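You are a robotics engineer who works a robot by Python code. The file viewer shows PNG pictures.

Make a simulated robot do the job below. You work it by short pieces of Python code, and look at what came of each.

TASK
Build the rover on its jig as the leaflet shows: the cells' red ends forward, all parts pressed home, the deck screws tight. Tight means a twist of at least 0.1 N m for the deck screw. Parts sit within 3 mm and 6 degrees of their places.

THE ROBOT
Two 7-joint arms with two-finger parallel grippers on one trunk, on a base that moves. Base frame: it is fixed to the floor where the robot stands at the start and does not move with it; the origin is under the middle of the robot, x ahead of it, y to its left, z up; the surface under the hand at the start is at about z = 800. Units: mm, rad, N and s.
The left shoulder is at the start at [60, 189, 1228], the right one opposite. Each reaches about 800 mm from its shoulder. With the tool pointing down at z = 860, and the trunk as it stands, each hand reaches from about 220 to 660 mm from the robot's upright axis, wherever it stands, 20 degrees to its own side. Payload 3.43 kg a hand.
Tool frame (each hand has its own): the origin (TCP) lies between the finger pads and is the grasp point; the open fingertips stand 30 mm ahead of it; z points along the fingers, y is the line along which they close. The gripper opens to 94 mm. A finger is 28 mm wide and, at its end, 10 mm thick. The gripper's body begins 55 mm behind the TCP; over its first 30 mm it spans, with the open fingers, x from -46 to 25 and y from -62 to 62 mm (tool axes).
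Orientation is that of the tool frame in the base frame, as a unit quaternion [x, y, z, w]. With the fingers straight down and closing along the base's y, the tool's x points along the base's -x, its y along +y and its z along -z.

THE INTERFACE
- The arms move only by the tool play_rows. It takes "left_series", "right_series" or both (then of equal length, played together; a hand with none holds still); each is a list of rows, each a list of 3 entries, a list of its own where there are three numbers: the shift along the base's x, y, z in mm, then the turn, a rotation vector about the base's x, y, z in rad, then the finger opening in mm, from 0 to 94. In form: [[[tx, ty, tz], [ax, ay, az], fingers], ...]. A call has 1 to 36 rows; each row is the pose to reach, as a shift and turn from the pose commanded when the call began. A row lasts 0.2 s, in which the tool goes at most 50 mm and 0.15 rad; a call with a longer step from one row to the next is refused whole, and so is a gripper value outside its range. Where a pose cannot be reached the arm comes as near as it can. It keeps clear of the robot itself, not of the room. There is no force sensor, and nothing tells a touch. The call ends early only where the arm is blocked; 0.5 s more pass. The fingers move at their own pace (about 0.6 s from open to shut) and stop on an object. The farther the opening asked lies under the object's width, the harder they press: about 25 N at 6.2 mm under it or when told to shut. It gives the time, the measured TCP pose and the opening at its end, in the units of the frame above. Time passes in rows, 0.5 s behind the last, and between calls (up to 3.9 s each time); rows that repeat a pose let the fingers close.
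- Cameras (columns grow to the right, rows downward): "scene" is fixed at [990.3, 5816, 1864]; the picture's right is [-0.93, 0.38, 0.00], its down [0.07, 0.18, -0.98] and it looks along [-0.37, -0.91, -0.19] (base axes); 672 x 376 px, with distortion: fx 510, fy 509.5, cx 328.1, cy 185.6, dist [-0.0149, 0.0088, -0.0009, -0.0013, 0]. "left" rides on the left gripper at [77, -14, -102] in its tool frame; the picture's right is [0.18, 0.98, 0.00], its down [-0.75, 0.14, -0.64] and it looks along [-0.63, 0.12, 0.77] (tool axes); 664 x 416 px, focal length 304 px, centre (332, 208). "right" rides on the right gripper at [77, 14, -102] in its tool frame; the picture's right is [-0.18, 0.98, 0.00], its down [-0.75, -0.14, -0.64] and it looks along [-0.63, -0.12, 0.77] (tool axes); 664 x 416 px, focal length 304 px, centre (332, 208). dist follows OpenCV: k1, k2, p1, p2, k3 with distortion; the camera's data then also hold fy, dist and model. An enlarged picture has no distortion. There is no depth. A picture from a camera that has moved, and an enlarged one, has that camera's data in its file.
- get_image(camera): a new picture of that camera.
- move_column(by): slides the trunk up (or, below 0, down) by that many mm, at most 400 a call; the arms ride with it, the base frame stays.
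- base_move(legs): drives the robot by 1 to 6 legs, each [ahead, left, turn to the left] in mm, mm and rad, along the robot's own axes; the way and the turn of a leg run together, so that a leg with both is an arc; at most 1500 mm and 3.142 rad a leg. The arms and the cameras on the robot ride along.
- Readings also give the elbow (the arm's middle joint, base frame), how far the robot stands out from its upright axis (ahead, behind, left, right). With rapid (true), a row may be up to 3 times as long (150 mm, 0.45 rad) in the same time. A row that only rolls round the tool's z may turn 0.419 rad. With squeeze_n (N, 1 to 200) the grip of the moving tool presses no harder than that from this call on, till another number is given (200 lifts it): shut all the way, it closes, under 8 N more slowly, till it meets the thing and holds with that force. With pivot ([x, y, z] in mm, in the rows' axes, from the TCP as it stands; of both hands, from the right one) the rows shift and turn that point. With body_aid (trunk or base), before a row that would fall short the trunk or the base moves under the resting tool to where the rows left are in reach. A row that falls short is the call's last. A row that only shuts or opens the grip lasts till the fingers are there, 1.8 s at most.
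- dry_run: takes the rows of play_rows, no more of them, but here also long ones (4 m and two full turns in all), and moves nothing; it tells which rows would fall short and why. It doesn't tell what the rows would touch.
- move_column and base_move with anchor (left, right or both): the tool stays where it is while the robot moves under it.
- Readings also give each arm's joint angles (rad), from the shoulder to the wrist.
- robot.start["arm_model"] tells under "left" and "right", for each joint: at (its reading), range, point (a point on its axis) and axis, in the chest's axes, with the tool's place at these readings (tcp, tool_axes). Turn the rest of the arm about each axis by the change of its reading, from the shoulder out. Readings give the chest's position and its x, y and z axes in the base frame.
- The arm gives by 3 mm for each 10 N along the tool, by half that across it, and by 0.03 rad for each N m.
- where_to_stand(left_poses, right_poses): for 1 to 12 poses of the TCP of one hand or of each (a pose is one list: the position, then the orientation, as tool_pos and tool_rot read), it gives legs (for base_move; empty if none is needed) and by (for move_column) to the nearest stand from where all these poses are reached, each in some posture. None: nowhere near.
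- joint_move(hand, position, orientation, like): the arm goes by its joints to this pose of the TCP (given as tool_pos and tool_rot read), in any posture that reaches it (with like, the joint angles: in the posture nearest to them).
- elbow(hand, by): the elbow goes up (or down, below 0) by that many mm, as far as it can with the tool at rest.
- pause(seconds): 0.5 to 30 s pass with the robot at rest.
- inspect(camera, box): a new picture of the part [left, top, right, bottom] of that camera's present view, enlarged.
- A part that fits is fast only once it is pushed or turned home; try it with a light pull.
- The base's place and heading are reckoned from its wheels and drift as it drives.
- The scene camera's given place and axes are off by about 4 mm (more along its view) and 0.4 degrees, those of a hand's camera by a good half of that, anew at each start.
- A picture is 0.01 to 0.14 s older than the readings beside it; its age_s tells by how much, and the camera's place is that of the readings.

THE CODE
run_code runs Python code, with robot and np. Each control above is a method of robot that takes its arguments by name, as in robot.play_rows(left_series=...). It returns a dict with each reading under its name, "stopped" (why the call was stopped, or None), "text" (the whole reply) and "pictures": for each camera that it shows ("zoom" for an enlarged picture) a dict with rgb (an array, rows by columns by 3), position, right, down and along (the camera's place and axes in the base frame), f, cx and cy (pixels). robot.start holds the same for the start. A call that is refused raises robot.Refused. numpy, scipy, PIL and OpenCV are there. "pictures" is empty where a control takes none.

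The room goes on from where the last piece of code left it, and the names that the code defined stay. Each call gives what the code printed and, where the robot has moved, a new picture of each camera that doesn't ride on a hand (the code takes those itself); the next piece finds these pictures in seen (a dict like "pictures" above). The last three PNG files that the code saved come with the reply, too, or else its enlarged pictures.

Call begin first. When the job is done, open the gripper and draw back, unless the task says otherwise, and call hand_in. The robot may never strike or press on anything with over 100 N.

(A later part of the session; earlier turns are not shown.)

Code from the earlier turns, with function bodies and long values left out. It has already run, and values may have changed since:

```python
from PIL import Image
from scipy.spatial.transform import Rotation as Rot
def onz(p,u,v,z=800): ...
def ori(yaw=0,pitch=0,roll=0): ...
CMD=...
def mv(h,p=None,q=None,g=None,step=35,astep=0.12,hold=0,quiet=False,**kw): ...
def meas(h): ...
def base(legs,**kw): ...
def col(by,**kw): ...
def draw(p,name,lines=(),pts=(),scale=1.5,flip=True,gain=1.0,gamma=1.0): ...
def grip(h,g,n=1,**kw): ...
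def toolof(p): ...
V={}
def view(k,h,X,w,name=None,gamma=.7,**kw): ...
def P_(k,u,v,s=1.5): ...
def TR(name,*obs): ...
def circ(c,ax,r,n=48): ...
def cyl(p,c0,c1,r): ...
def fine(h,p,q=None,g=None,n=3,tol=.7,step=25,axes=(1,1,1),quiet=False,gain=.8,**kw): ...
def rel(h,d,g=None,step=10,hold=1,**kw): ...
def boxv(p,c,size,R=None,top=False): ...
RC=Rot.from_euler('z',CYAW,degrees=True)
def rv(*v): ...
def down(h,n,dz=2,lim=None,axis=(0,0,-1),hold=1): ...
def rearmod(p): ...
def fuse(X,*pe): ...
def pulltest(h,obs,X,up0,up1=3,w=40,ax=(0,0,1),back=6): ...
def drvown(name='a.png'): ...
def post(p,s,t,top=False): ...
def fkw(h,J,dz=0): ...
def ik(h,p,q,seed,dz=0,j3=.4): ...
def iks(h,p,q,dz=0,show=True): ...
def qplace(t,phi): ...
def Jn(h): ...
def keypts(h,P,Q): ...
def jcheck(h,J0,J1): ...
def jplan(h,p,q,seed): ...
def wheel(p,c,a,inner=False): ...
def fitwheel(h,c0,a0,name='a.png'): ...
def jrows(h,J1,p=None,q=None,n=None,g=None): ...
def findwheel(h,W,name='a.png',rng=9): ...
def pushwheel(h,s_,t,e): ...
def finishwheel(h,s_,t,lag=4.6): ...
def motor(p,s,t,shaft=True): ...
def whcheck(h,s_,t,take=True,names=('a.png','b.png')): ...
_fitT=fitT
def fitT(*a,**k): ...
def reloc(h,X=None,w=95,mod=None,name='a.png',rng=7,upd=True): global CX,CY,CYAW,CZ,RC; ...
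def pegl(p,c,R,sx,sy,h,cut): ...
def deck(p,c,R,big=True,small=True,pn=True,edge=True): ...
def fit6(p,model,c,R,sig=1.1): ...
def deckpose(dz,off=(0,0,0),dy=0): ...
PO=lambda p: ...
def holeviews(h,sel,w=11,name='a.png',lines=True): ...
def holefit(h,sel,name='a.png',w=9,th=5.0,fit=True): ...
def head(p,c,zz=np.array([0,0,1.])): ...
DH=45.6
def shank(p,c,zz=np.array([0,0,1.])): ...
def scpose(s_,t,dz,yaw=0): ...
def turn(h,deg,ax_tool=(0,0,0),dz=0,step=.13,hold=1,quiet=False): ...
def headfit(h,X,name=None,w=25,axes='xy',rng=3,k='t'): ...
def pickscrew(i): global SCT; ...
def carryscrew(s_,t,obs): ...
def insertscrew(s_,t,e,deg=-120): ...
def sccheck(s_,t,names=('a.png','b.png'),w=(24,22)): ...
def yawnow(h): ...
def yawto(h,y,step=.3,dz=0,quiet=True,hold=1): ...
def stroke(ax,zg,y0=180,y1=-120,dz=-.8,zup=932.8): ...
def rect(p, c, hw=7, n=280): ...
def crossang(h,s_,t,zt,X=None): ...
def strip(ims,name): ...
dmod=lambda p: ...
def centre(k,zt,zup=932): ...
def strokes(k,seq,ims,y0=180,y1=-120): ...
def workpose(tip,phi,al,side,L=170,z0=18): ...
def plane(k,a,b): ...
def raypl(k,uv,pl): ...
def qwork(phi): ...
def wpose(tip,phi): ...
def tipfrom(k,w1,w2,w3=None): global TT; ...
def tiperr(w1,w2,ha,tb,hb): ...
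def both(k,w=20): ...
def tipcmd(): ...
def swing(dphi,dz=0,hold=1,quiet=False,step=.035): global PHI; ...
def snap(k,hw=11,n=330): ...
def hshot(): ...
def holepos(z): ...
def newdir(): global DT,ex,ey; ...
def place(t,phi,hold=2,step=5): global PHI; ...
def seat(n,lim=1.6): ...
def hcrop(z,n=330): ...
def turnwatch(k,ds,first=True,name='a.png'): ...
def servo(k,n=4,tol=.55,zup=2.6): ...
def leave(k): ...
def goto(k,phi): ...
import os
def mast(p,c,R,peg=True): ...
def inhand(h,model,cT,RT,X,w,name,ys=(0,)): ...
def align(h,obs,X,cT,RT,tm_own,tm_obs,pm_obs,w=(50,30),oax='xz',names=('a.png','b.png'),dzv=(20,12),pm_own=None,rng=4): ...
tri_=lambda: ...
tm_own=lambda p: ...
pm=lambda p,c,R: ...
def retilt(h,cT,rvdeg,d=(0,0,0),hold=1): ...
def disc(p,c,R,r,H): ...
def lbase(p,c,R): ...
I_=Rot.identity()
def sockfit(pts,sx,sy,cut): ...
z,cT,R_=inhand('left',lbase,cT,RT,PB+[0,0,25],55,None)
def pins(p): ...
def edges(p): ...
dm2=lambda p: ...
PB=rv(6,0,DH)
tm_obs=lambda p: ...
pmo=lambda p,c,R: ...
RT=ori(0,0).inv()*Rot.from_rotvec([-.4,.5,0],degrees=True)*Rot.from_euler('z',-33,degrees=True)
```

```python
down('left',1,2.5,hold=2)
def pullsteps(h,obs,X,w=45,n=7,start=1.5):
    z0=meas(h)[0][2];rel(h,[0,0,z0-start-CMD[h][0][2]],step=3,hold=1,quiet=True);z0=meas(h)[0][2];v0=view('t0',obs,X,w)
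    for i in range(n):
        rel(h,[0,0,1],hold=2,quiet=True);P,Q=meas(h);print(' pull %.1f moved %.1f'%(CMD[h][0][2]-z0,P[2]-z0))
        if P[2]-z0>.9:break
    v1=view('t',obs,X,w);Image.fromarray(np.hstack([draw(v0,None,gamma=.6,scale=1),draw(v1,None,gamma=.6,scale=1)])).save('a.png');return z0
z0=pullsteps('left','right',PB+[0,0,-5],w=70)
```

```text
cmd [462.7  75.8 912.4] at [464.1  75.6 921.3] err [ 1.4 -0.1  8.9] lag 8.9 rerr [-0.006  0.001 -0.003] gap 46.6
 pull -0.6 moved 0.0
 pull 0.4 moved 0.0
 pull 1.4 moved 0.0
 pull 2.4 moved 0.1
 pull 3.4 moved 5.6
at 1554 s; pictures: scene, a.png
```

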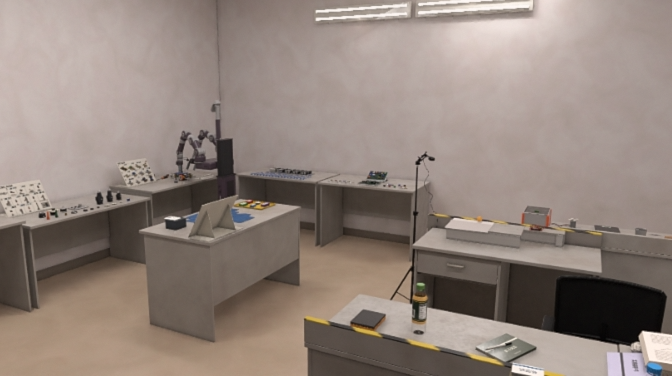

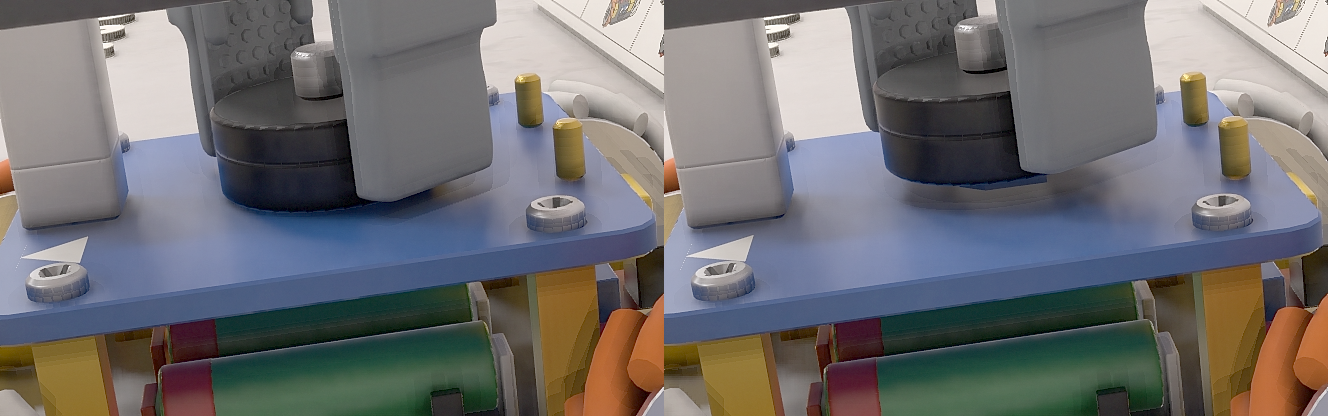

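```python
down('left',7,1.8,lim=8)
z0=pullsteps('left','right',PB+[0,0,-5],w=70,n=3)
rel('left',[0,0,-7],step=3,hold=2);rel('left',[0,0,4.5],step=3,hold=1,quiet=True)
grip('left',57,3,quiet=True)
rel('left',[0,0,60],step=10,hold=0,quiet=True)
mv('left',[410,225,990],ori(0,0),g=94,quiet=True)
zb=view('b','right',rv(-15,0,DH+15),70,'b.png',gamma=.6)
mv('left',[392,228,900],ori(0,0),hold=2)
za=view('a','left',[392,228,812],45,'c.png')
```

```text
cmd [462.7  75.8 923. ] at [464.5  76.2 924.3] err [1.7 0.4 1.3] lag 1.3 rerr [-0.003  0.001 -0.003] gap 46.6
 cmd [462.7  75.8 921.2] at [464.9  76.3 921.8] err [2.1 0.5 0.6] lag 0.6 rerr [-0.002  0.002 -0.003] gap 46.6
 cmd [462.7  75.8 919.4] at [465.   75.9 920.9] err [2.3 0.1 1.5] lag 1.5 rerr [-0.003  0.001 -0.003] gap 46.6
 cmd [462.7  75.8 917.6] at [464.8  76.2 920.9] err [2.1 0.5 3.3] lag 3.3 rerr [-0.006  0.001 -0.003] gap 46.6
 cmd [462.7  75.8 915.8] at [464.8  76.2 920.9] err [2.1 0.5 5.1] lag 5.1 rerr [-0.006  0.001 -0.003] gap 46.6
 cmd [462.7  75.8 914. ] at [464.8  76.2 920.8] err [2.1 0.5 6.8] lag 6.8 rerr [-0.005 -0.    -0.003] gap 46.6
 cmd [462.7  75.8 912.2] at [464.7  76.2 920.8] err [2.  0.4 8.6] lag 8.6 rerr [-0.005 -0.    -0.003] gap 46.6
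 pull -0.6 moved 0.0
 pull 0.4 moved 0.0
 pull 1.4 moved 1.1
left pos [464.4  76.4 921.9] err [1.6 0.6 6.6] rerr [-0.006  0.001 -0.003] gap 46.6 J [-0.307, 0.737, 0.223, 1.674, -0.014, 0.501, 0.841] t 1561.6
left pos [395.6 230.1 900.6] err [3.6 2.1 0.6] rerr [ 0.001  0.007 -0.003] gap 93.5 J [0.08, 0.578, 0.391, 1.927, -0.005, 0.25, -0.101] t 1567.8
at 1568 s; pictures: scene, a.png, b.png, c.png
```

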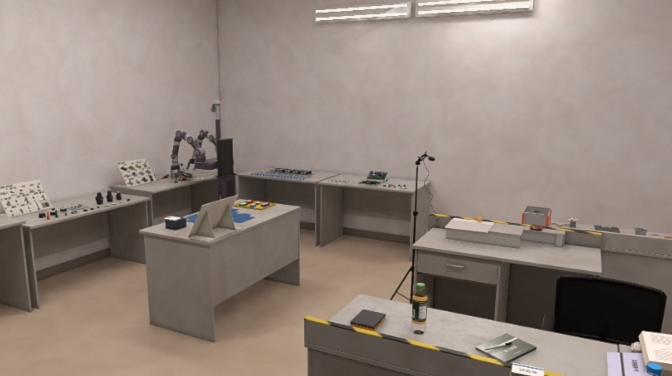

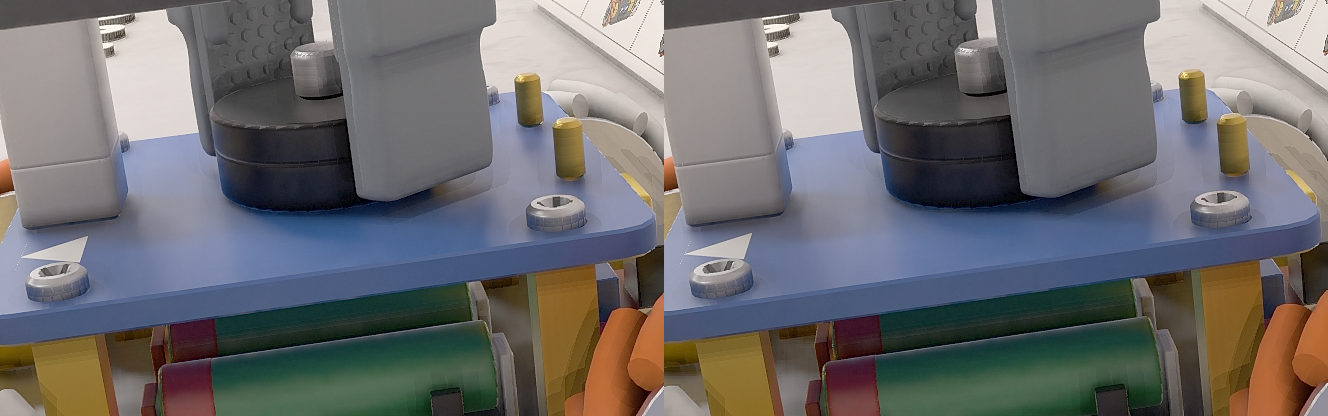

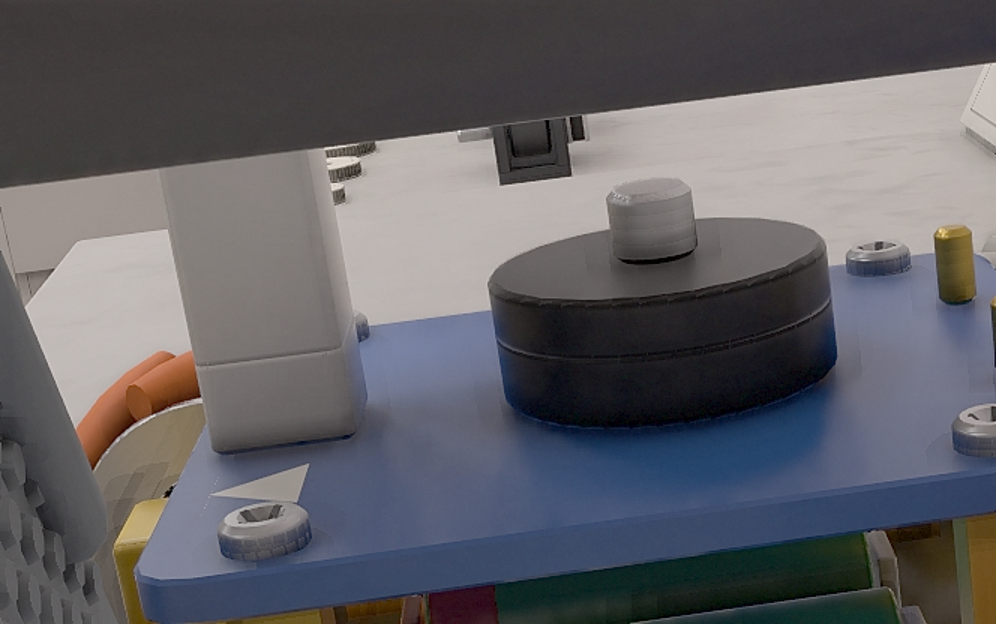

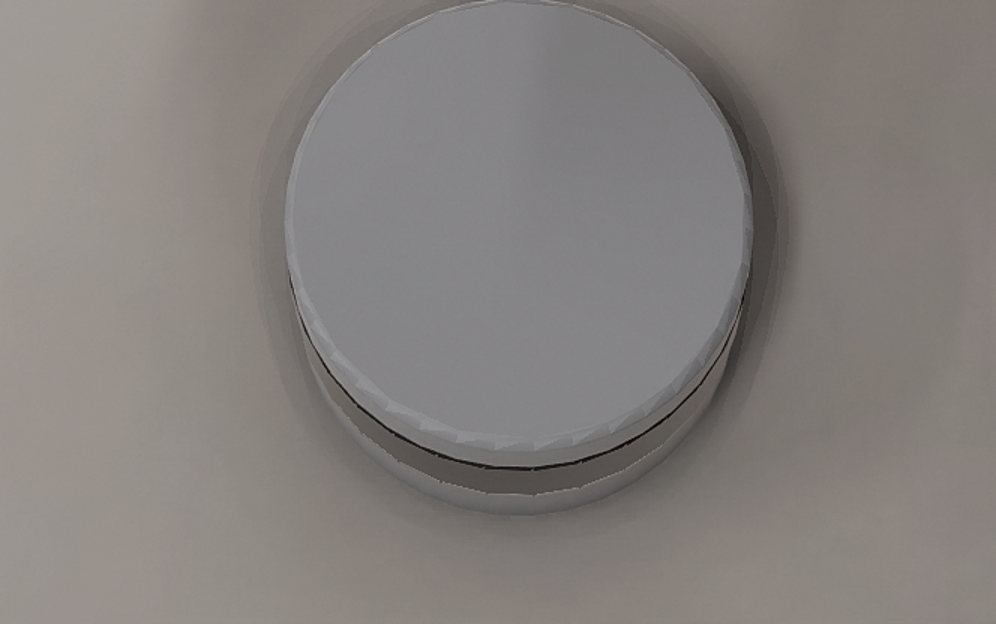

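```python
for zt in(818,820,822):
    a,b=onz(*P_('a',286,228),zt),onz(*P_('a',753,228),zt);c,d=onz(*P_('a',520,0),zt),onz(*P_('a',520,451),zt)
    print(zt,((a+b)/2).round(1),((c+d)/2).round(1),np.linalg.norm(a-b).round(1),np.linalg.norm(c-d).round(1),d.round(1))
print('bottom front',onz(*P_('a',522,515),801).round(1))
ltop=lambda p,c,R:disc(p,c,R,20,20)
cP=np.array([396,227,801.]);fine('left',[396,227,868],ori(0,0),g=60)
z=view('a','left',cP+[0,0,10],45);d,L=_fitT(z,ltop(z,cP,I_),'xy',rng=6);cP=cP+d;draw(z,'a.png',L,gamma=.7);print(cP)
```

```text
818 [397.6 227.  818. ] [399.3 227.3 818. ] 42.1 42.3 [378.5 223.6 818. ]
820 [396.8 226.9 820. ] [398.5 227.2 820. ] 41.7 41.8 [377.9 223.5 820. ]
822 [396.  226.8 822. ] [397.6 227.  822. ] 41.2 41.4 [377.3 223.4 822. ]
bottom front [378.2 223.2 801. ]
left at [396.6 226.6 868. ] e [ 0.6 -0.4  0. ] re [0.005 0.004 0.006] off [-1.8 -1.4 -0.2] it 2 gap 59.6 J [0.073, 0.665, 0.422, 1.876, -0.03, 0.182, -0.061]
fit [-1.55  0.34  0.  ] yaw 0.0 score 0.47
[394.454 227.34  801.   ]
at 1570 s; pictures: scene, a.png
```

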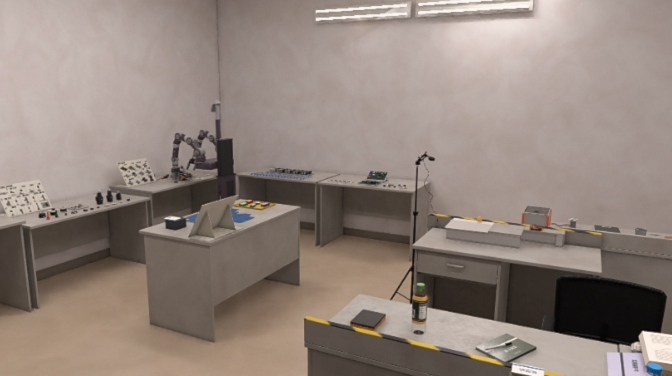

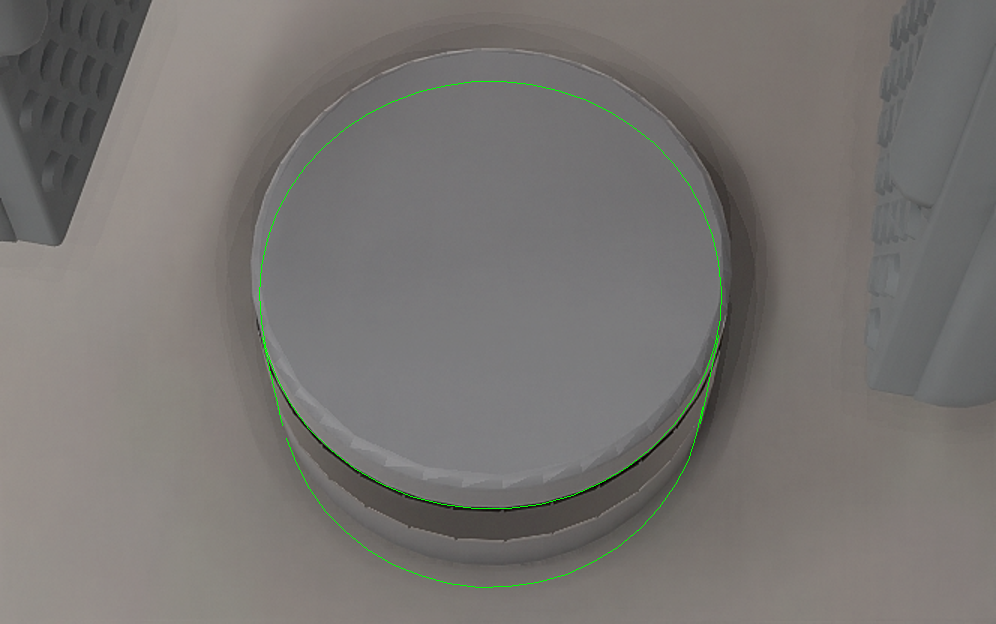

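```python
ltop=lambda p,c,R:disc(p,c,R,21,18)
cP=np.array([397.5,227.3,801.]);z=V['a'];d,L=_fitT(z,ltop(z,cP,I_),'xy',rng=2);cP=cP+d;print(cP)
fine('left',np.r_[cP[:2],834],ori(0,0),g=56,step=10)
grip('left',45,2,quiet=True);grip('left',0,1,quiet=True);grip('left',0,2)
P,Q=meas('left');cT=Q.inv().apply(cP-P);RT=Q.inv()
rel('left',[0,0,20],step=7,hold=0,quiet=True);mv('left',[410,225,990],hold=1)
z,cT,RT=inhand('left',ltop,cT,RT,CMD['left'][0]-[0,0,20],50,'a.png')
mv('left',[425,200,975],ori(0,0,-38),hold=2)
P,Q=meas('left');X=P+Q.apply(cT)
mv('right',[480,-65,935],ori(95,45),hold=2)
zb=view('b','right',X,40,'b.png',gamma=.6)
```

```text
fit [0.57 1.11 0.  ] yaw 0.0 score 0.6
[398.067 228.411 801.   ]
left at [397.  228.7 833.6] e [-1.   0.3 -0.4] re [-0.005  0.002  0.004] off [-2.9 -0.7 -2.3] it 2 gap 55.5 J [0.084, 0.766, 0.449, 1.806, 0.021, 0.122, -0.122]
left pos [397.6 228.2 834.7] err [2.5 0.5 3. ] rerr [-0.003 -0.002 -0.009] gap 40.7 J [0.082, 0.763, 0.449, 1.81, 0.0, 0.119, -0.108] t 1575.6
left pos [411.  227.  990.6] err [1.  2.  0.6] rerr [-0.002  0.001 -0.009] gap 40.7 J [0.073, 0.391, 0.284, 1.95, 0.0, 0.515, -0.099] t 1578.0
inhand 0.83 [-1.   0.6 30.9] world rot [ 3.1 -4.8 -3.8]
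left pos [426.5 201.6 977. ] err [1.5 1.6 2. ] rerr [-0.004 -0.002  0.003] gap 40.7 J [0.33, 0.599, 0.346, 1.744, 0.827, 0.909, -1.025] t 1579.9
right pos [479.8 -67.5 934.1] err [-0.2 -2.5 -0.9] rerr [-0.003  0.002 -0.003] gap 93.8 J [0.089, 0.848, 0.291, 1.567, 1.054, 0.93, -2.595] t 1581.0
at 1581 s; pictures: scene, a.png, b.png
```

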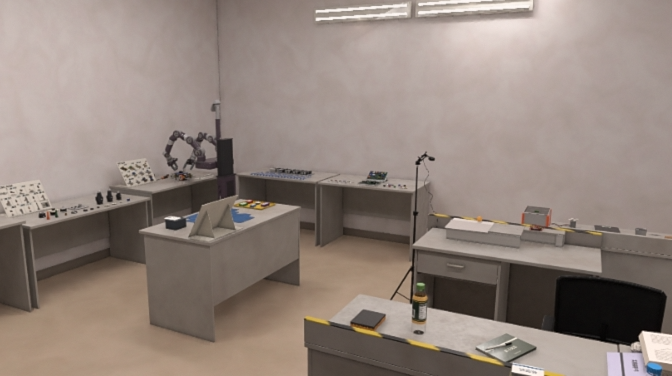

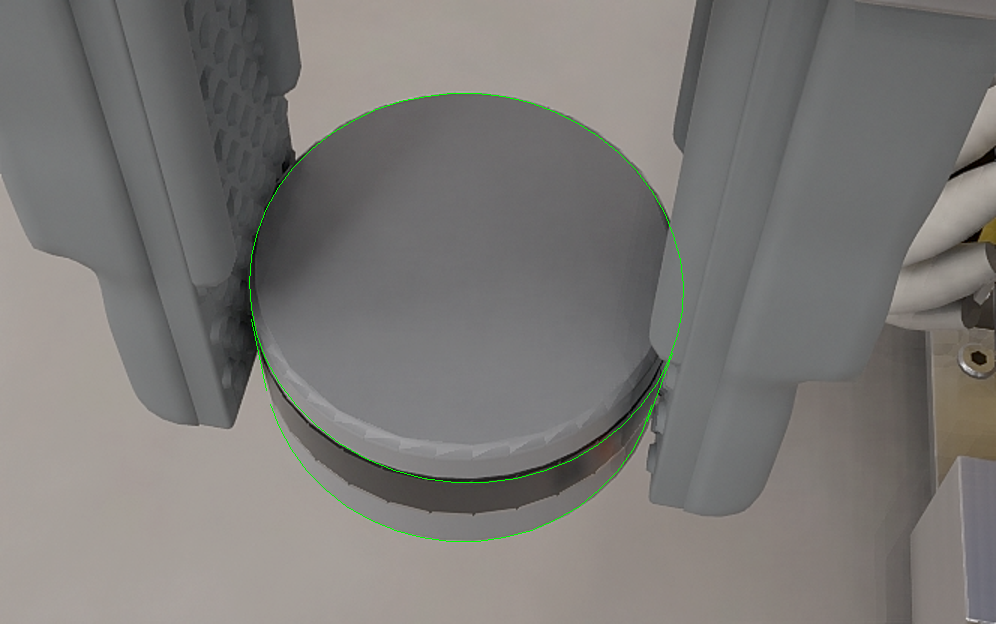

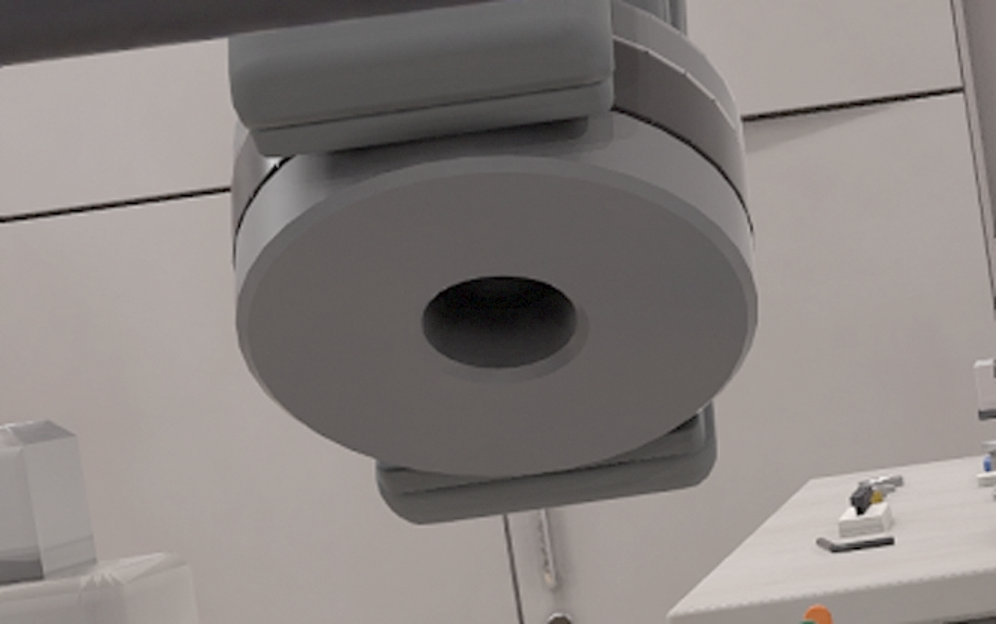

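```python
def sil(p,c,R,r,H):
    zz=R.apply([0,0,1]);C=circ(c+.6*zz,zz,r-.1,48);T=circ(c+zz*(H-.6),zz,r-.1,48)
    return [C[i:i+2] for i in range(48) if (C[i]-c-.6*zz)@(p['position']-C[i])>0]+[T[i:i+2] for i in range(48) if (T[i]-c-zz*(H-.6))@(p['position']-T[i])<0]+cyl(p,c+zz*.5,c+zz*(H-.6),r)[2:]
ltop=lambda p,c,R:sil(p,c,R,21,18)
RT=ori(0,0).inv();cT=np.array([-.8,.4,33.2])
mv('right',[463,-100,945],ori(90,32),hold=0,quiet=True)
mv('left',[440,190,1010],ori(0,0),quiet=True)
mv('left',[462,100,1010],ori(25,0),quiet=True)
PL=rv(6,0,DH+18)
mv('left',PL+[0,0,90],quiet=True)
fine('left',PL+[0,0,33.2+15],ori(25,0),step=15)
z=view('h','left',PL+[0,0,22],50);P,Q=toolof(z);d,L=_fitT(z,ltop(z,P+Q.apply(cT),Q*RT),'xyz',rng=2.4);cT=cT+Q.inv().apply(d);print(cT.round(1))
tm_own=lambda p:[l for l in sil(p,PB,I_,24,18)]+dm2(p)[:4]+[circ(PB+[0,0,17.4],[0,0,1],23.9,48)]
tm_obs=lambda p:cyl(p,PL,PL+[0,0,8.2],6)[2:]+sil(p,PB,I_,24,18)
pmo=lambda p,c,R:[l for l in ltop(p,c,R) if l[:,0].mean()<c[0]+3 and l[:,2].min()<c[2]+5]
e=align('left','right',PL,cT,RT,tm_own,tm_obs,pmo,w=(80,45),pm_own=ltop,dzv=(5,6))
```

```text
left at [461.1  76.2 953.7] e [-0.6  0.4  0.3] re [ 0.     0.    -0.003] off [-1.1 -0.3 -1.9] it 2 gap 40.7 J [-0.305, 0.649, 0.251, 1.674, 0.002, 0.564, 0.714]
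fit [ 2.44  1.5  -1.07] yaw 0.0 score 0.8
[-3.6  0.7 34.3]
own [ 1.3  2.9 13.6] obs [-0.9  2.9 13. ] rot [-0.1  0.1 26.9]
FUSED [ 0.15  2.69 13.51]
at 1588 s; pictures: scene, a.png, b.png
```

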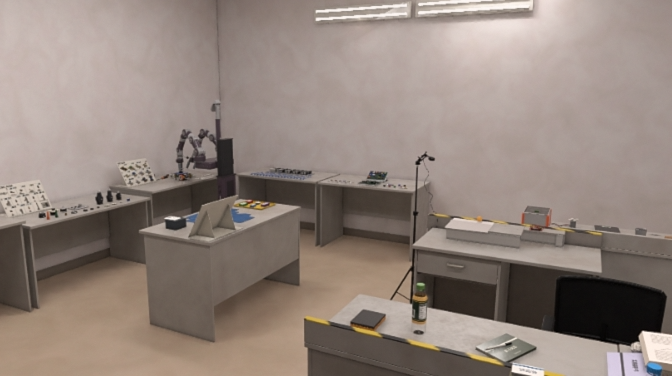

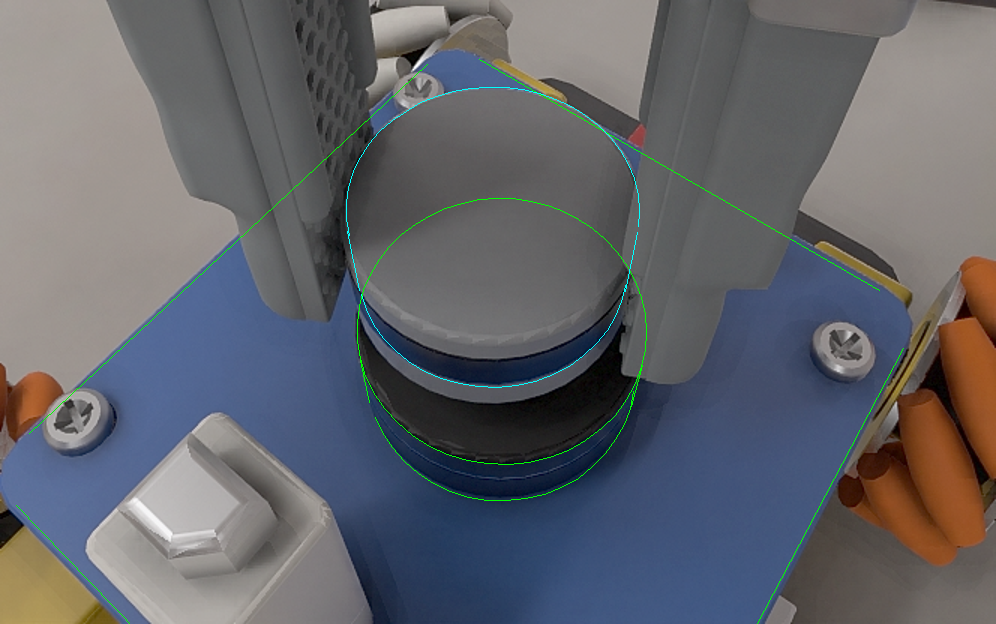

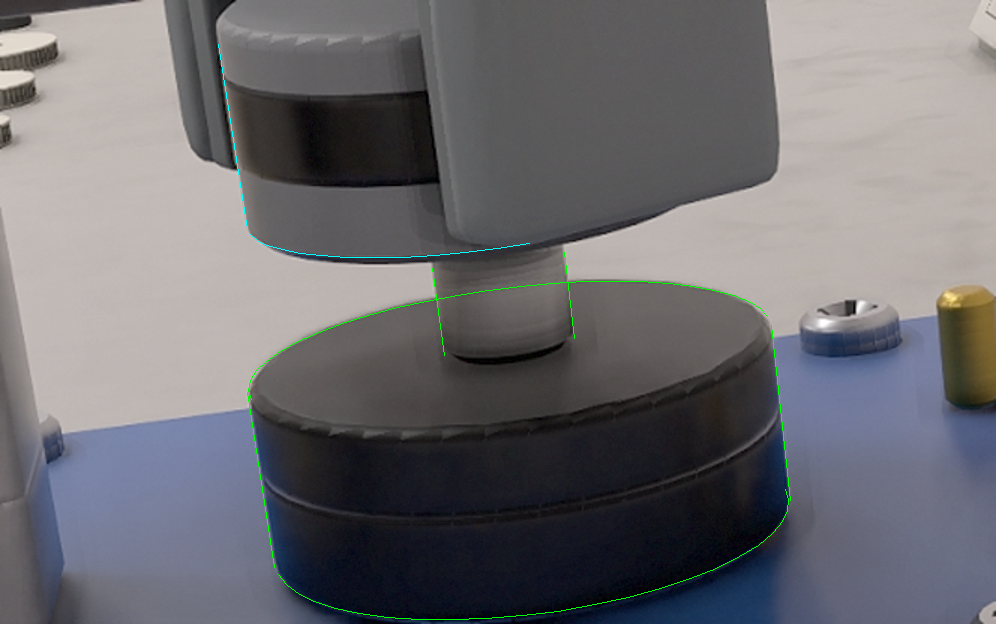

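```python
ltop=lambda p,c,R:sil(p,c,R,21,20)
cT=np.array([-1.2,.5,34.]);P,Q=toolof(V['h']);d,L=_fitT(V['h'],ltop(V['h'],P+Q.apply(cT),Q*RT),'xyz',rng=1.2);cT=cT+Q.inv().apply(d);print(cT.round(1))
for i in range(3):
    e=align('left','right',PL,cT,RT,tm_own,tm_obs,pmo,w=(80,45),pm_own=ltop,dzv=(5,6),names=('a.png','b.png'))
    if np.abs(e[:2]).max()<.6:break
    rel('left',[-.8*e[0],-.8*e[1],(11.5-e[2])*.8],hold=2,quiet=True)
os.remove('b.png')
```

```text
fit [-0.34 -0.33  0.9 ] yaw 0.0 score 0.84
[-0.8  0.3 33.1]
own [-1.1  1.2 14.8] obs [-0.8  1.2 13.5] rot [-0.1  0.1 26.9]
FUSED [-0.69  1.57 13.49]
own [-1.5 -1.4 13.2] obs [-0.8 -1.4 11. ] rot [-0.   0.1 26.9]
FUSED [-0.66 -0.76 10.92]
own [ 0.1  0.6 13.1] obs [ 0.2  0.6 11.9] rot [-0.1  0.1 26.8]
FUSED [ 0.41  0.91 11.84]
at 1590 s; pictures: scene, a.png
```

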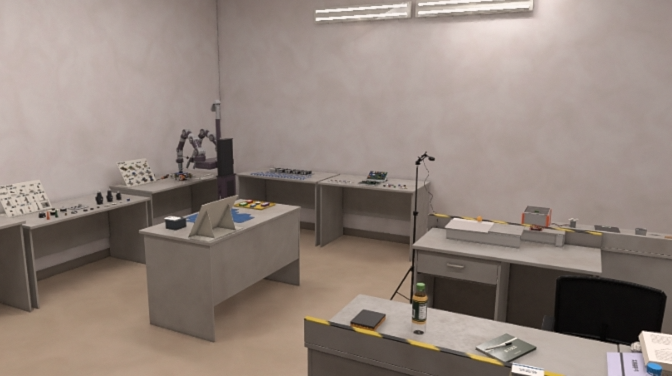

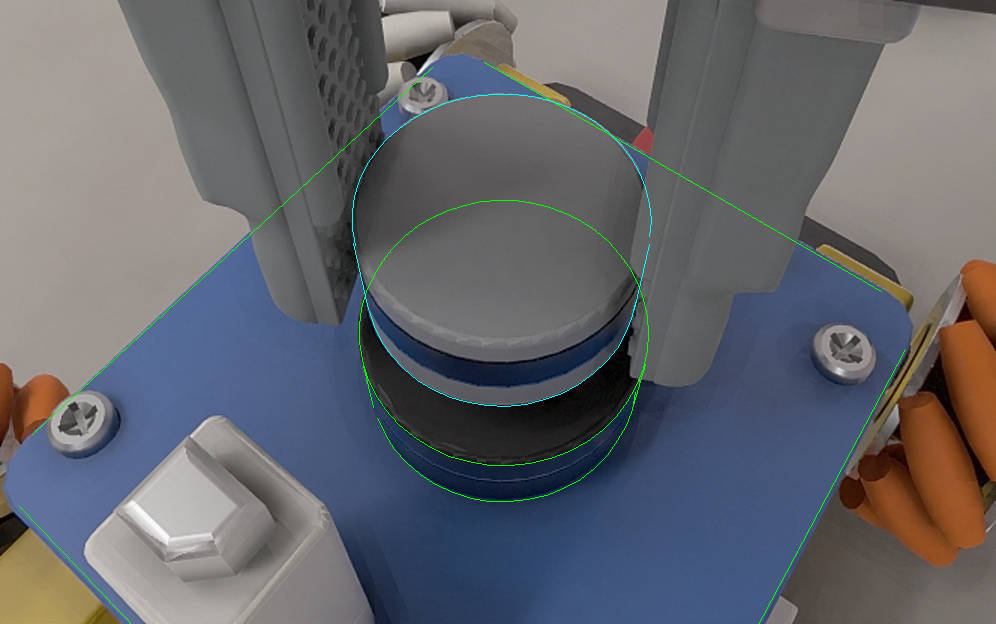

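```python
down('left',12,2,lim=8)
zb=view('b','right',PL+[0,0,2],45,'b.png',gamma=.6)
z0=pullsteps('left','right',PB+[0,0,10],w=70,n=4)
```

```text
cmd [461.3  74.2 948.1] at [461.9  75.1 948.7] err [0.6 0.9 0.6] lag 0.6 rerr [-0.001  0.002 -0.003] gap 40.7
 cmd [461.3  74.2 946.1] at [462.6  75.1 948.1] err [1.3 0.9 2. ] lag 2.0 rerr [ 0.002  0.001 -0.003] gap 40.7
 cmd [461.3  74.2 944.1] at [462.3  75.1 946.5] err [1.1 0.9 2.4] lag 2.4 rerr [ 0.002  0.001 -0.003] gap 40.7
 cmd [461.3  74.2 942.1] at [462.6  74.7 945.9] err [1.4 0.5 3.8] lag 3.8 rerr [ 0.002  0.001 -0.003] gap 40.7
 cmd [461.3  74.2 940.1] at [462.8  74.9 944.7] err [1.6 0.7 4.6] lag 4.6 rerr [ 0.002  0.001 -0.003] gap 40.7
 cmd [461.3  74.2 938.1] at [462.3  74.3 943.3] err [1.  0.1 5.2] lag 5.2 rerr [ 0.002  0.001 -0.003] gap 40.7
 cmd [461.3  74.2 936.1] at [462.5  75.3 940.2] err [1.2 1.1 4.1] lag 4.1 rerr [ 0.002  0.004 -0.003] gap 40.7
 cmd [461.3  74.2 934.1] at [462.4  75.6 939.4] err [1.1 1.4 5.3] lag 5.3 rerr [ 0.002  0.001 -0.005] gap 40.7
 cmd [461.3  74.2 932.1] at [462.4  75.6 939.4] err [1.1 1.4 7.3] lag 7.3 rerr [-0.     0.    -0.005] gap 40.7
 cmd [461.3  74.2 930.1] at [462.4  75.6 939.4] err [1.1 1.4 9.3] lag 9.3 rerr [ 0.002  0.001 -0.005] gap 40.7
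 pull -0.5 moved 0.0
 pull 0.5 moved 0.1
 pull 1.5 moved 0.7
 pull 2.5 moved 0.9
at 1599 s; pictures: scene, b.png, a.png
```

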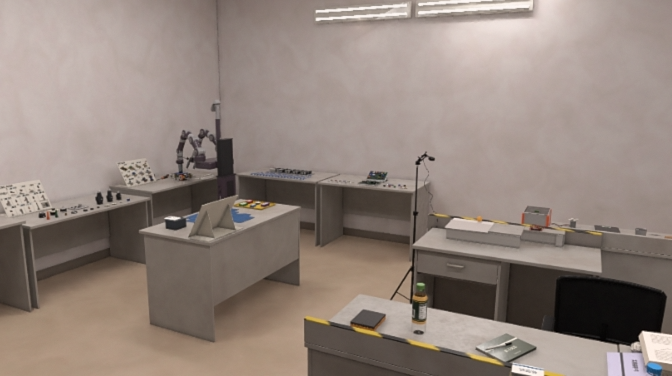

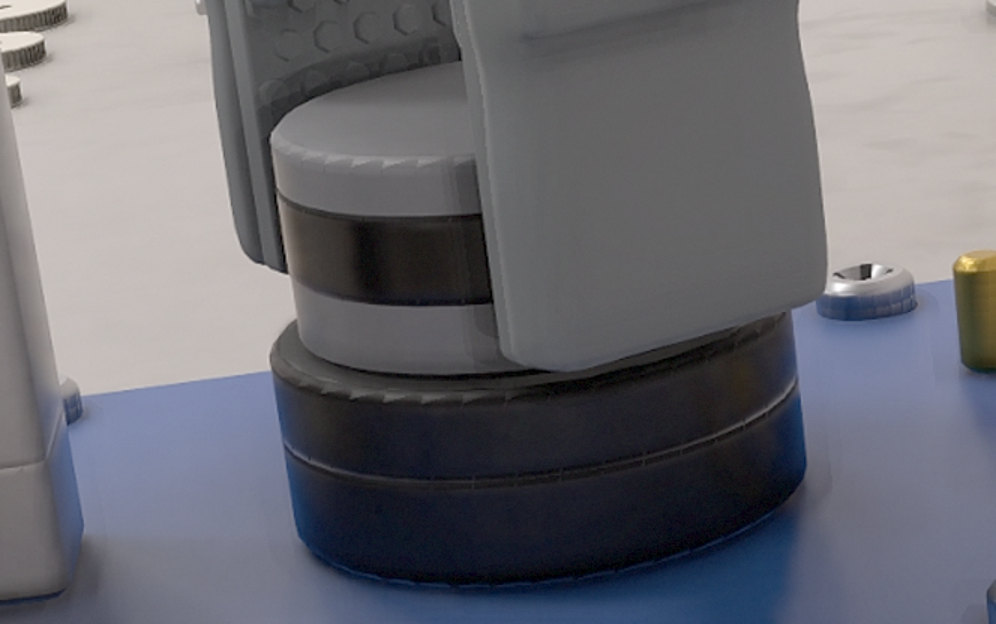

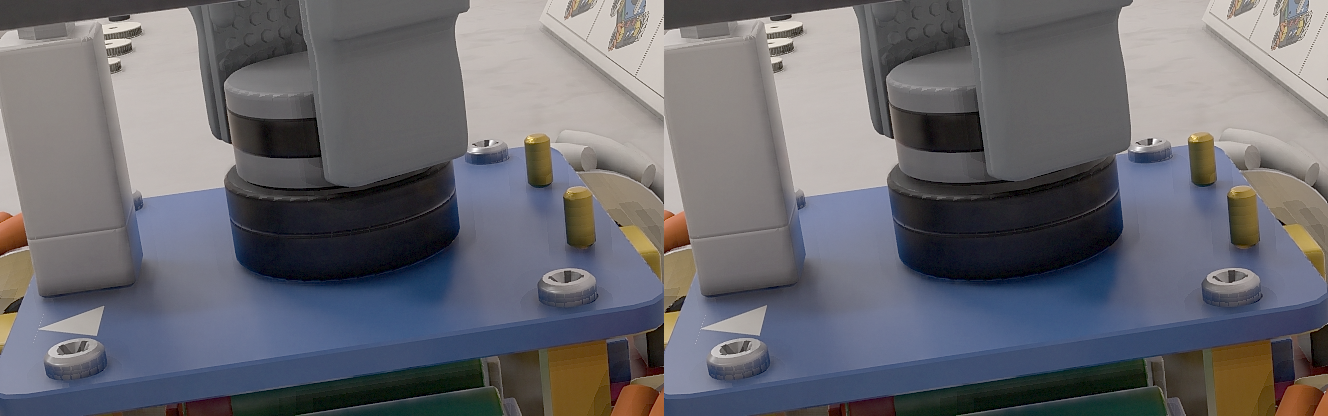

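```python
down('left',7,2,lim=9.5)
rel('left',[0,0,7.5],step=3,hold=1,quiet=True)
grip('left',51,3,quiet=True)
rel('left',[0,0,60],step=10,hold=0,quiet=True)
mv('left',[400,230,1010],ori(-20,10),g=94,quiet=True)
mv('left',[310,260,1000],ori(-45,20),quiet=True)
zb=view('b','right',PL+[0,0,2],45)
d1,L1=_fitT(zb,sil(zb,PB,I_,24,18),'xz',rng=4);d2,L2=_fitT(zb,ltop(zb,PL+d1,I_),'xz',rng=2.5);draw(zb,'b.png',L1+[(l,'cyan') for l in L2],gamma=.6)
```

```text
cmd [461.3  74.2 939.9] at [462.1  74.1 940.3] err [ 0.8 -0.1  0.4] lag 0.4 rerr [-0.001  0.004 -0.003] gap 40.7
 cmd [461.3  74.2 937.9] at [462.1  74.1 940.2] err [ 0.8 -0.1  2.3] lag 2.3 rerr [ 0.     0.003 -0.003] gap 40.7
 cmd [461.3  74.2 935.9] at [462.   74.1 940.2] err [ 0.7 -0.1  4.3] lag 4.3 rerr [-0.     0.    -0.003] gap 40.7
 cmd [461.3  74.2 933.9] at [463.4  74.5 939.6] err [2.2 0.4 5.7] lag 5.7 rerr [-0.     0.    -0.003] gap 40.7
 cmd [461.3  74.2 931.9] at [463.4  74.6 939.6] err [2.1 0.4 7.7] lag 7.7 rerr [-0.002 -0.001 -0.003] gap 40.7
 cmd [461.3  74.2 929.9] at [463.4  74.6 939.6] err [2.1 0.4 9.7] lag 9.7 rerr [-0.002 -0.001 -0.003] gap 40.7
fit [1.29 0.   1.39] yaw 0.0 score 0.69
fit [0.11 0.   0.17] yaw 0.0 score 0.9
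at 1609 s; pictures: scene, b.png
```

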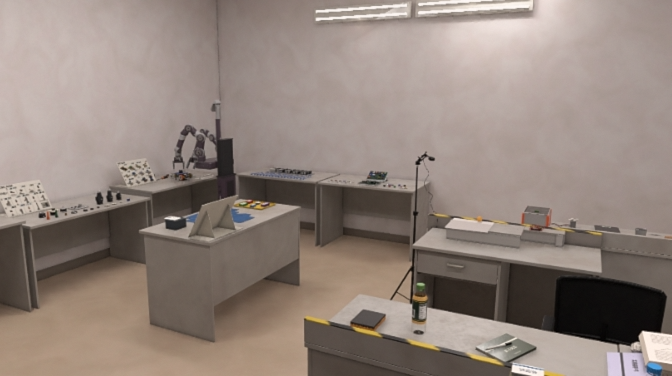

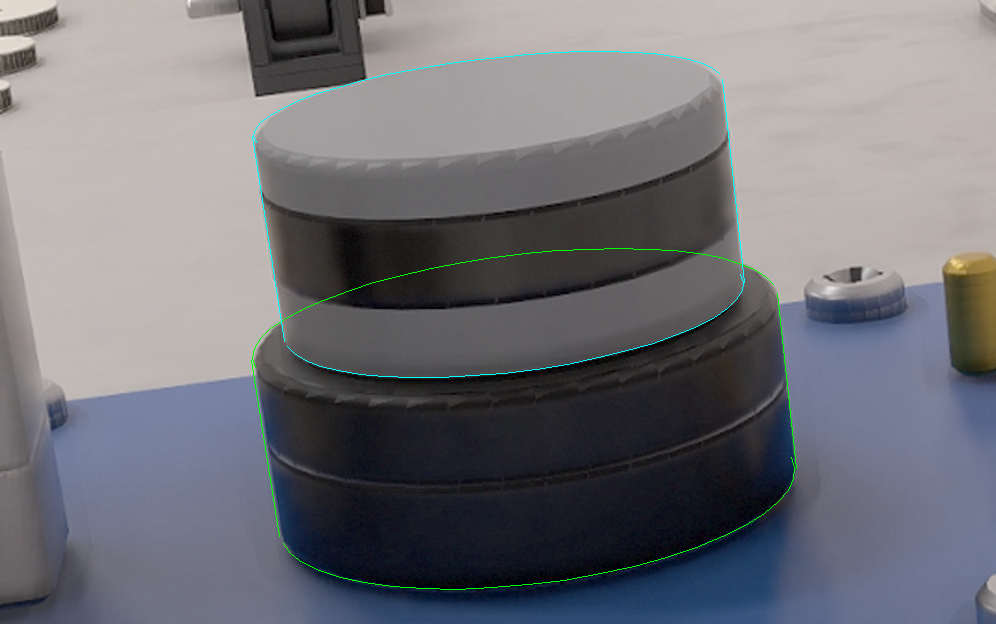

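```python
mv('right',[470,-90,1005],ori(60,15),quiet=True)
mv('right',[500,-60,1005],ori(0,0))
col(25)
base([[185,0,0]])
mv('right',[790,-52,900],ori(10,0),hold=2)
za=view('a','right',[800,-52,812],45,'a.png')
mv('right',[760,-75,872],ori(45,22),hold=2)
zb=view('b','right',[800,-52,812],45,'b.png')
```

```text
right pos [ 499.   -60.7 1002.5] err [-1.  -0.7 -2.5] rerr [-0.001  0.002 -0.001] gap 93.8 J [-0.255, 0.733, 0.0, 1.662, -0.002, 0.747, 0.281] t 1613.0
None [] [6.6, -1.4, 1193.9] [-768.0, 222.0]
None [] W pos [192.043   7.141   0.   ] head 1.3455734607332492 [546.0, 245.0, 353.0, 268.0]
right pos [787.3 -51.1 899.5] err [-2.7  0.9 -0.5] rerr [-0.003 -0.004 -0.003] gap 93.8 J [-0.213, 1.312, -0.068, 1.028, -0.002, 0.864, 0.07] t 1617.8
right pos [758.4 -75.3 872.2] err [-1.6 -0.3  0.2] rerr [ 0.003 -0.001  0.002] gap 93.8 J [-0.086, 0.97, 0.379, 1.311, 0.953, 0.295, -1.573] t 1619.5
at 1620 s; pictures: scene, a.png, b.png
```

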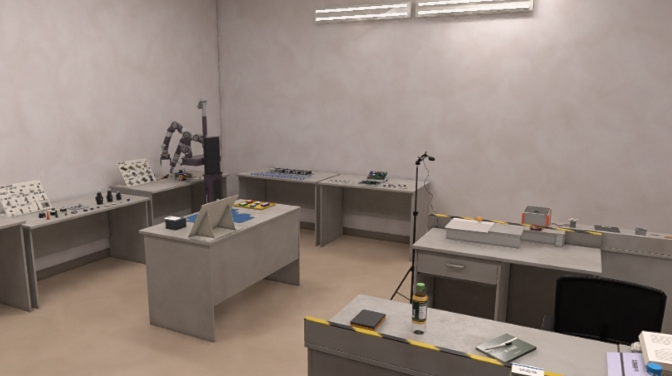

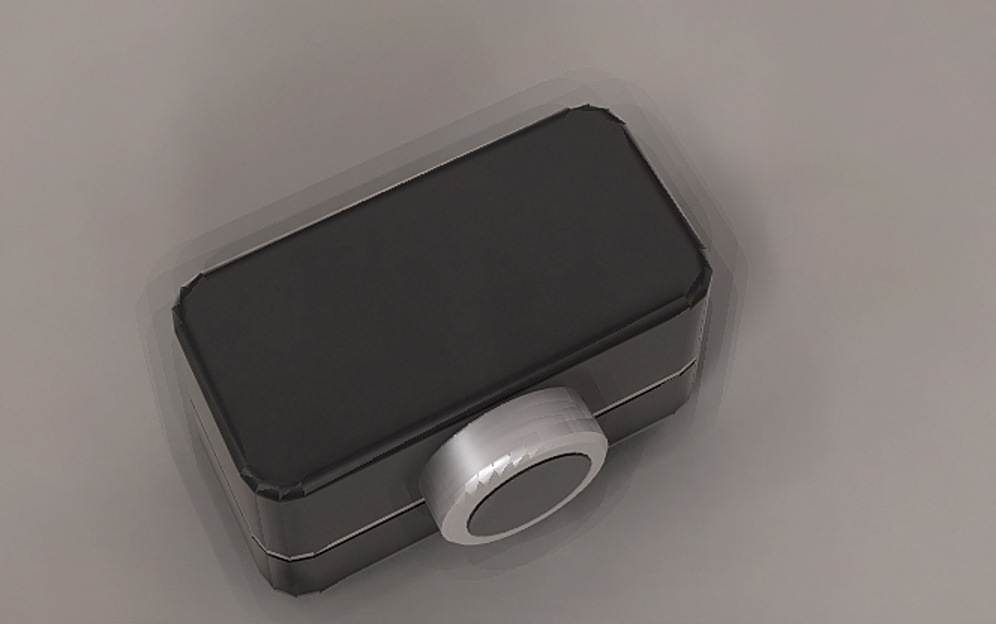

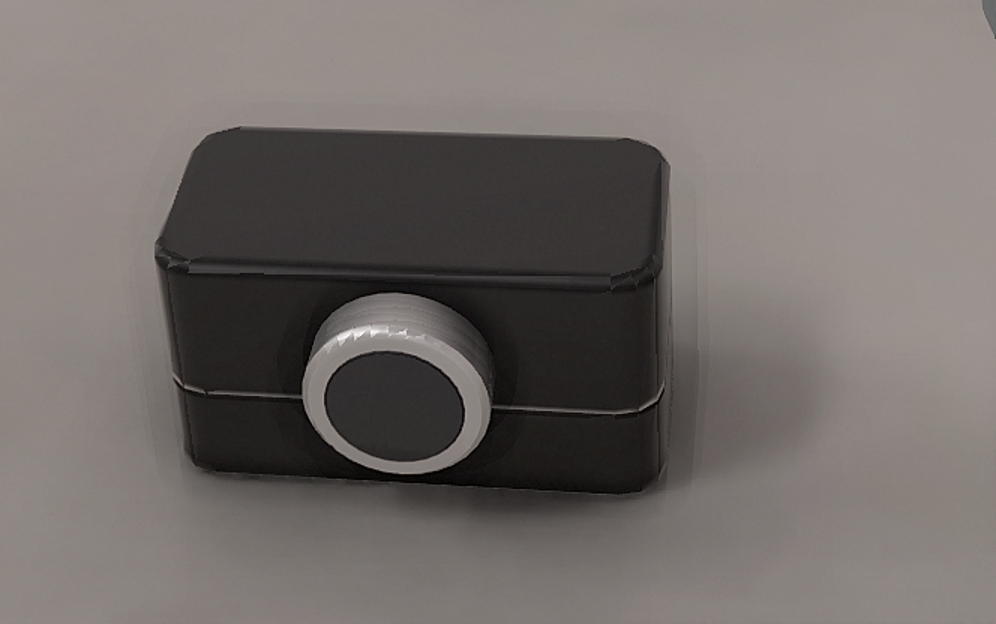

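```python
Ps=[TR('p',('a',*a),('b',*b)) for a,b in(((201,273),(240,127)),((570,107),(620,137)),((305,497),(190,274)),((688,308),(612,291)))]
le=TR('lens',('a',529,494),('b',395,406))
zt=np.mean([p[2] for p in Ps]);Pa=[onz(*P_('a',*a),zt) for a in((201,273),(570,107),(305,497),(688,308),(174,322),(240,475),(624,122),(710,255))]
u=Pa[0]-Pa[1]+Pa[2]-Pa[3];yaw=np.degrees(np.arctan2(u[1],u[0]))-90;RK=Rot.from_euler('z',yaw,degrees=True);B_=RK.inv().apply(np.array(Pa));print(yaw,zt)
xs=(B_[:2,0].mean(),B_[2:4,0].mean());ys=(B_[4:6,1].mean(),B_[6:,1].mean());print(xs[0]-xs[1],ys[0]-ys[1])
cK=RK.apply([np.mean(xs),np.mean(ys),0]);cK[2]=800;print(cK,RK.inv().apply(le-cK).round(1))
def rbox(p,c,R,sx,sy,H,r=3.5):
    e=R.inv().apply(p['position']-c);L=[];f=lambda *v:c+R.apply(np.array(v,float))
    for s in(1,-1):
        for z,need in((H-.6,0),(.6,1)):
            if (not need and (e[2]>H or s*e[0]>sx/2)) or (need and s*e[0]>sx/2):L.append(np.array([f(s*sx/2,-sy/2+r,z),f(s*sx/2,sy/2-r,z)]))
            if (not need and (e[2]>H or s*e[1]>sy/2)) or (need and s*e[1]>sy/2):L.append(np.array([f(-sx/2+r,s*sy/2,z),f(sx/2-r,s*sy/2,z)]))
    V_=[]
    for s in(1,-1):
        for t in(1,-1):V_+=cyl(p,f(s*(sx/2-r),t*(sy/2-r),.6),f(s*(sx/2-r),t*(sy/2-r),H-.6),r)[2:]
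    v=c-p['position'];n=np.cross(v,R.apply([0,0,1]));k=[((l.mean(0)-p['position'])@n)/((l.mean(0)-p['position'])@v) for l in V_]
    return L+[V_[int(np.argmin(k))],V_[int(np.argmax(k))]]
KS=(22,44,26)
def kam(p,c,R): return rbox(p,c,R,*KS)+[circ(c+R.apply([-17.5,0,14.5]),R.apply([1,0,0]),5.7,24)]
draw(V['a'],'a.png',kam(V['a'],cK,RK),gamma=.7);draw(V['b'],'b.png',kam(V['b'],cK,RK),gamma=.7)
```

```text
p [797.1 -26.6 825.8] [0.44, 0.44]
p [812.2 -58.5 826.4] [0.68, 0.68]
p [777.9 -36.1 825.2] [0.23, 0.23]
p [793.7 -67.9 825.1] [0.26, 0.26]
lens [781.3 -54.2 816.3] [0.33, 0.33]
26.22073993338948 825.6518815653169
21.72661190712074 43.254301746792635
[795.62  -47.512 800.   ] [-15.8   0.3  16.3]
at 1620 s; pictures: a.png, b.png
```

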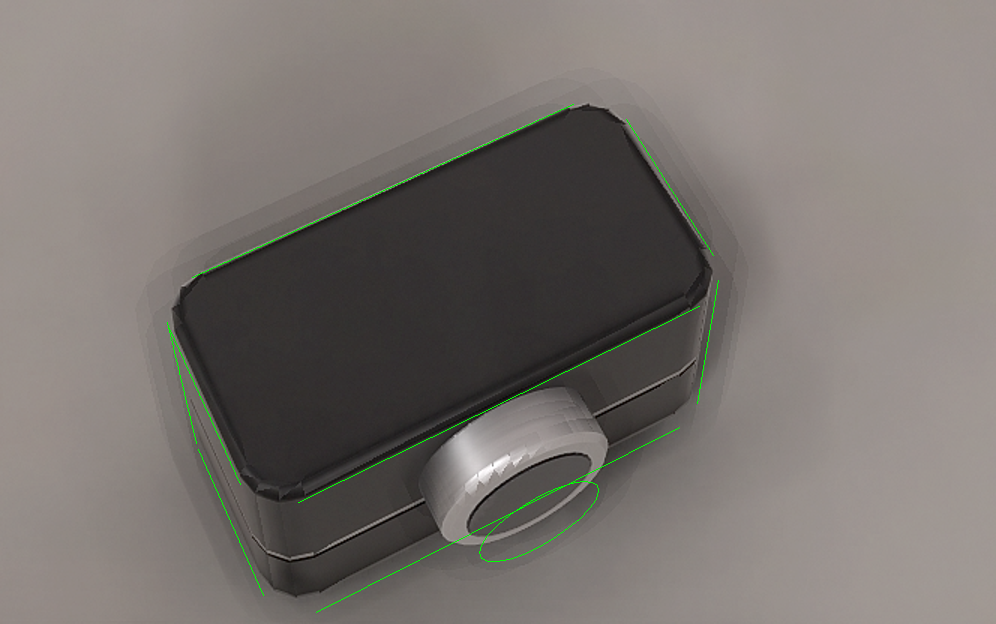

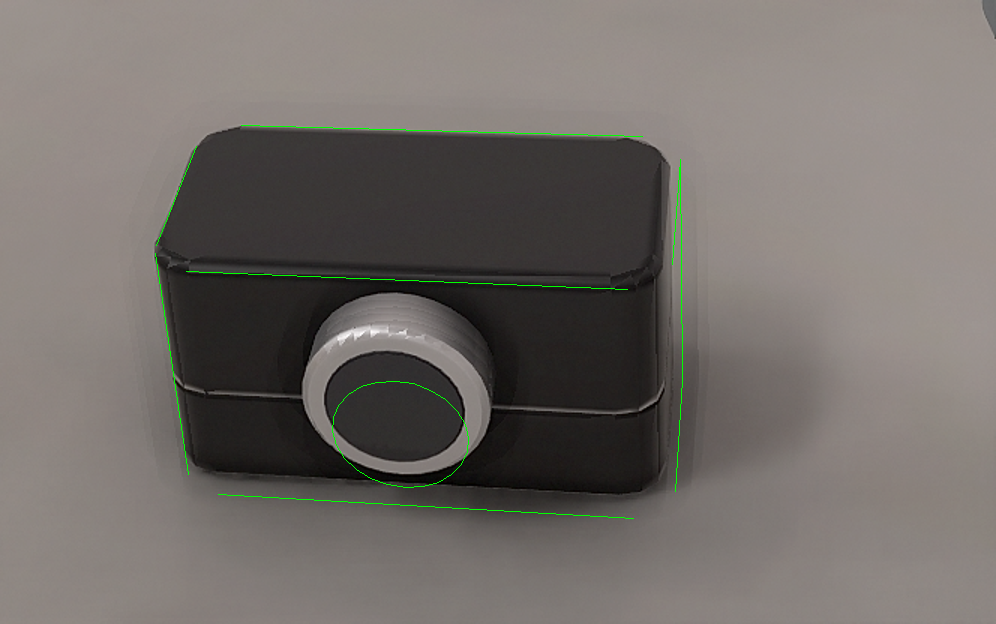

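```python
KS=(22,44,24)
def kam(p,c,R): return rbox(p,c,R,*KS)+[circ(c+R.apply([-16.2,0,14]),R.apply([1,0,0]),5.8,24)]
qk=ori(26.2,0)
fine('right',[797,-47,868],qk,g=62)
z=view('a','right',cK+[0,0,12],45);d,L=_fitT(z,kam(z,cK,RK),'xyz',rng=3.6,yaw=cK);cK=cK+d;draw(z,'a.png',L,gamma=.7);print(cK)
```

```text
right at [796.4 -47.6 868.5] e [-0.6 -0.6  0.5] re [ 0.002 -0.003 -0.003] off [ 1.6 -0.8  0.9] it 2 gap 61.8 J [-0.215, 1.463, -0.122, 0.897, 0.002, 0.899, -0.215]
fit [ 1.9  -0.21 -0.89] yaw 0.2 score 0.86
[797.518 -47.719 799.11 ]
at 1623 s; pictures: scene, a.png
```

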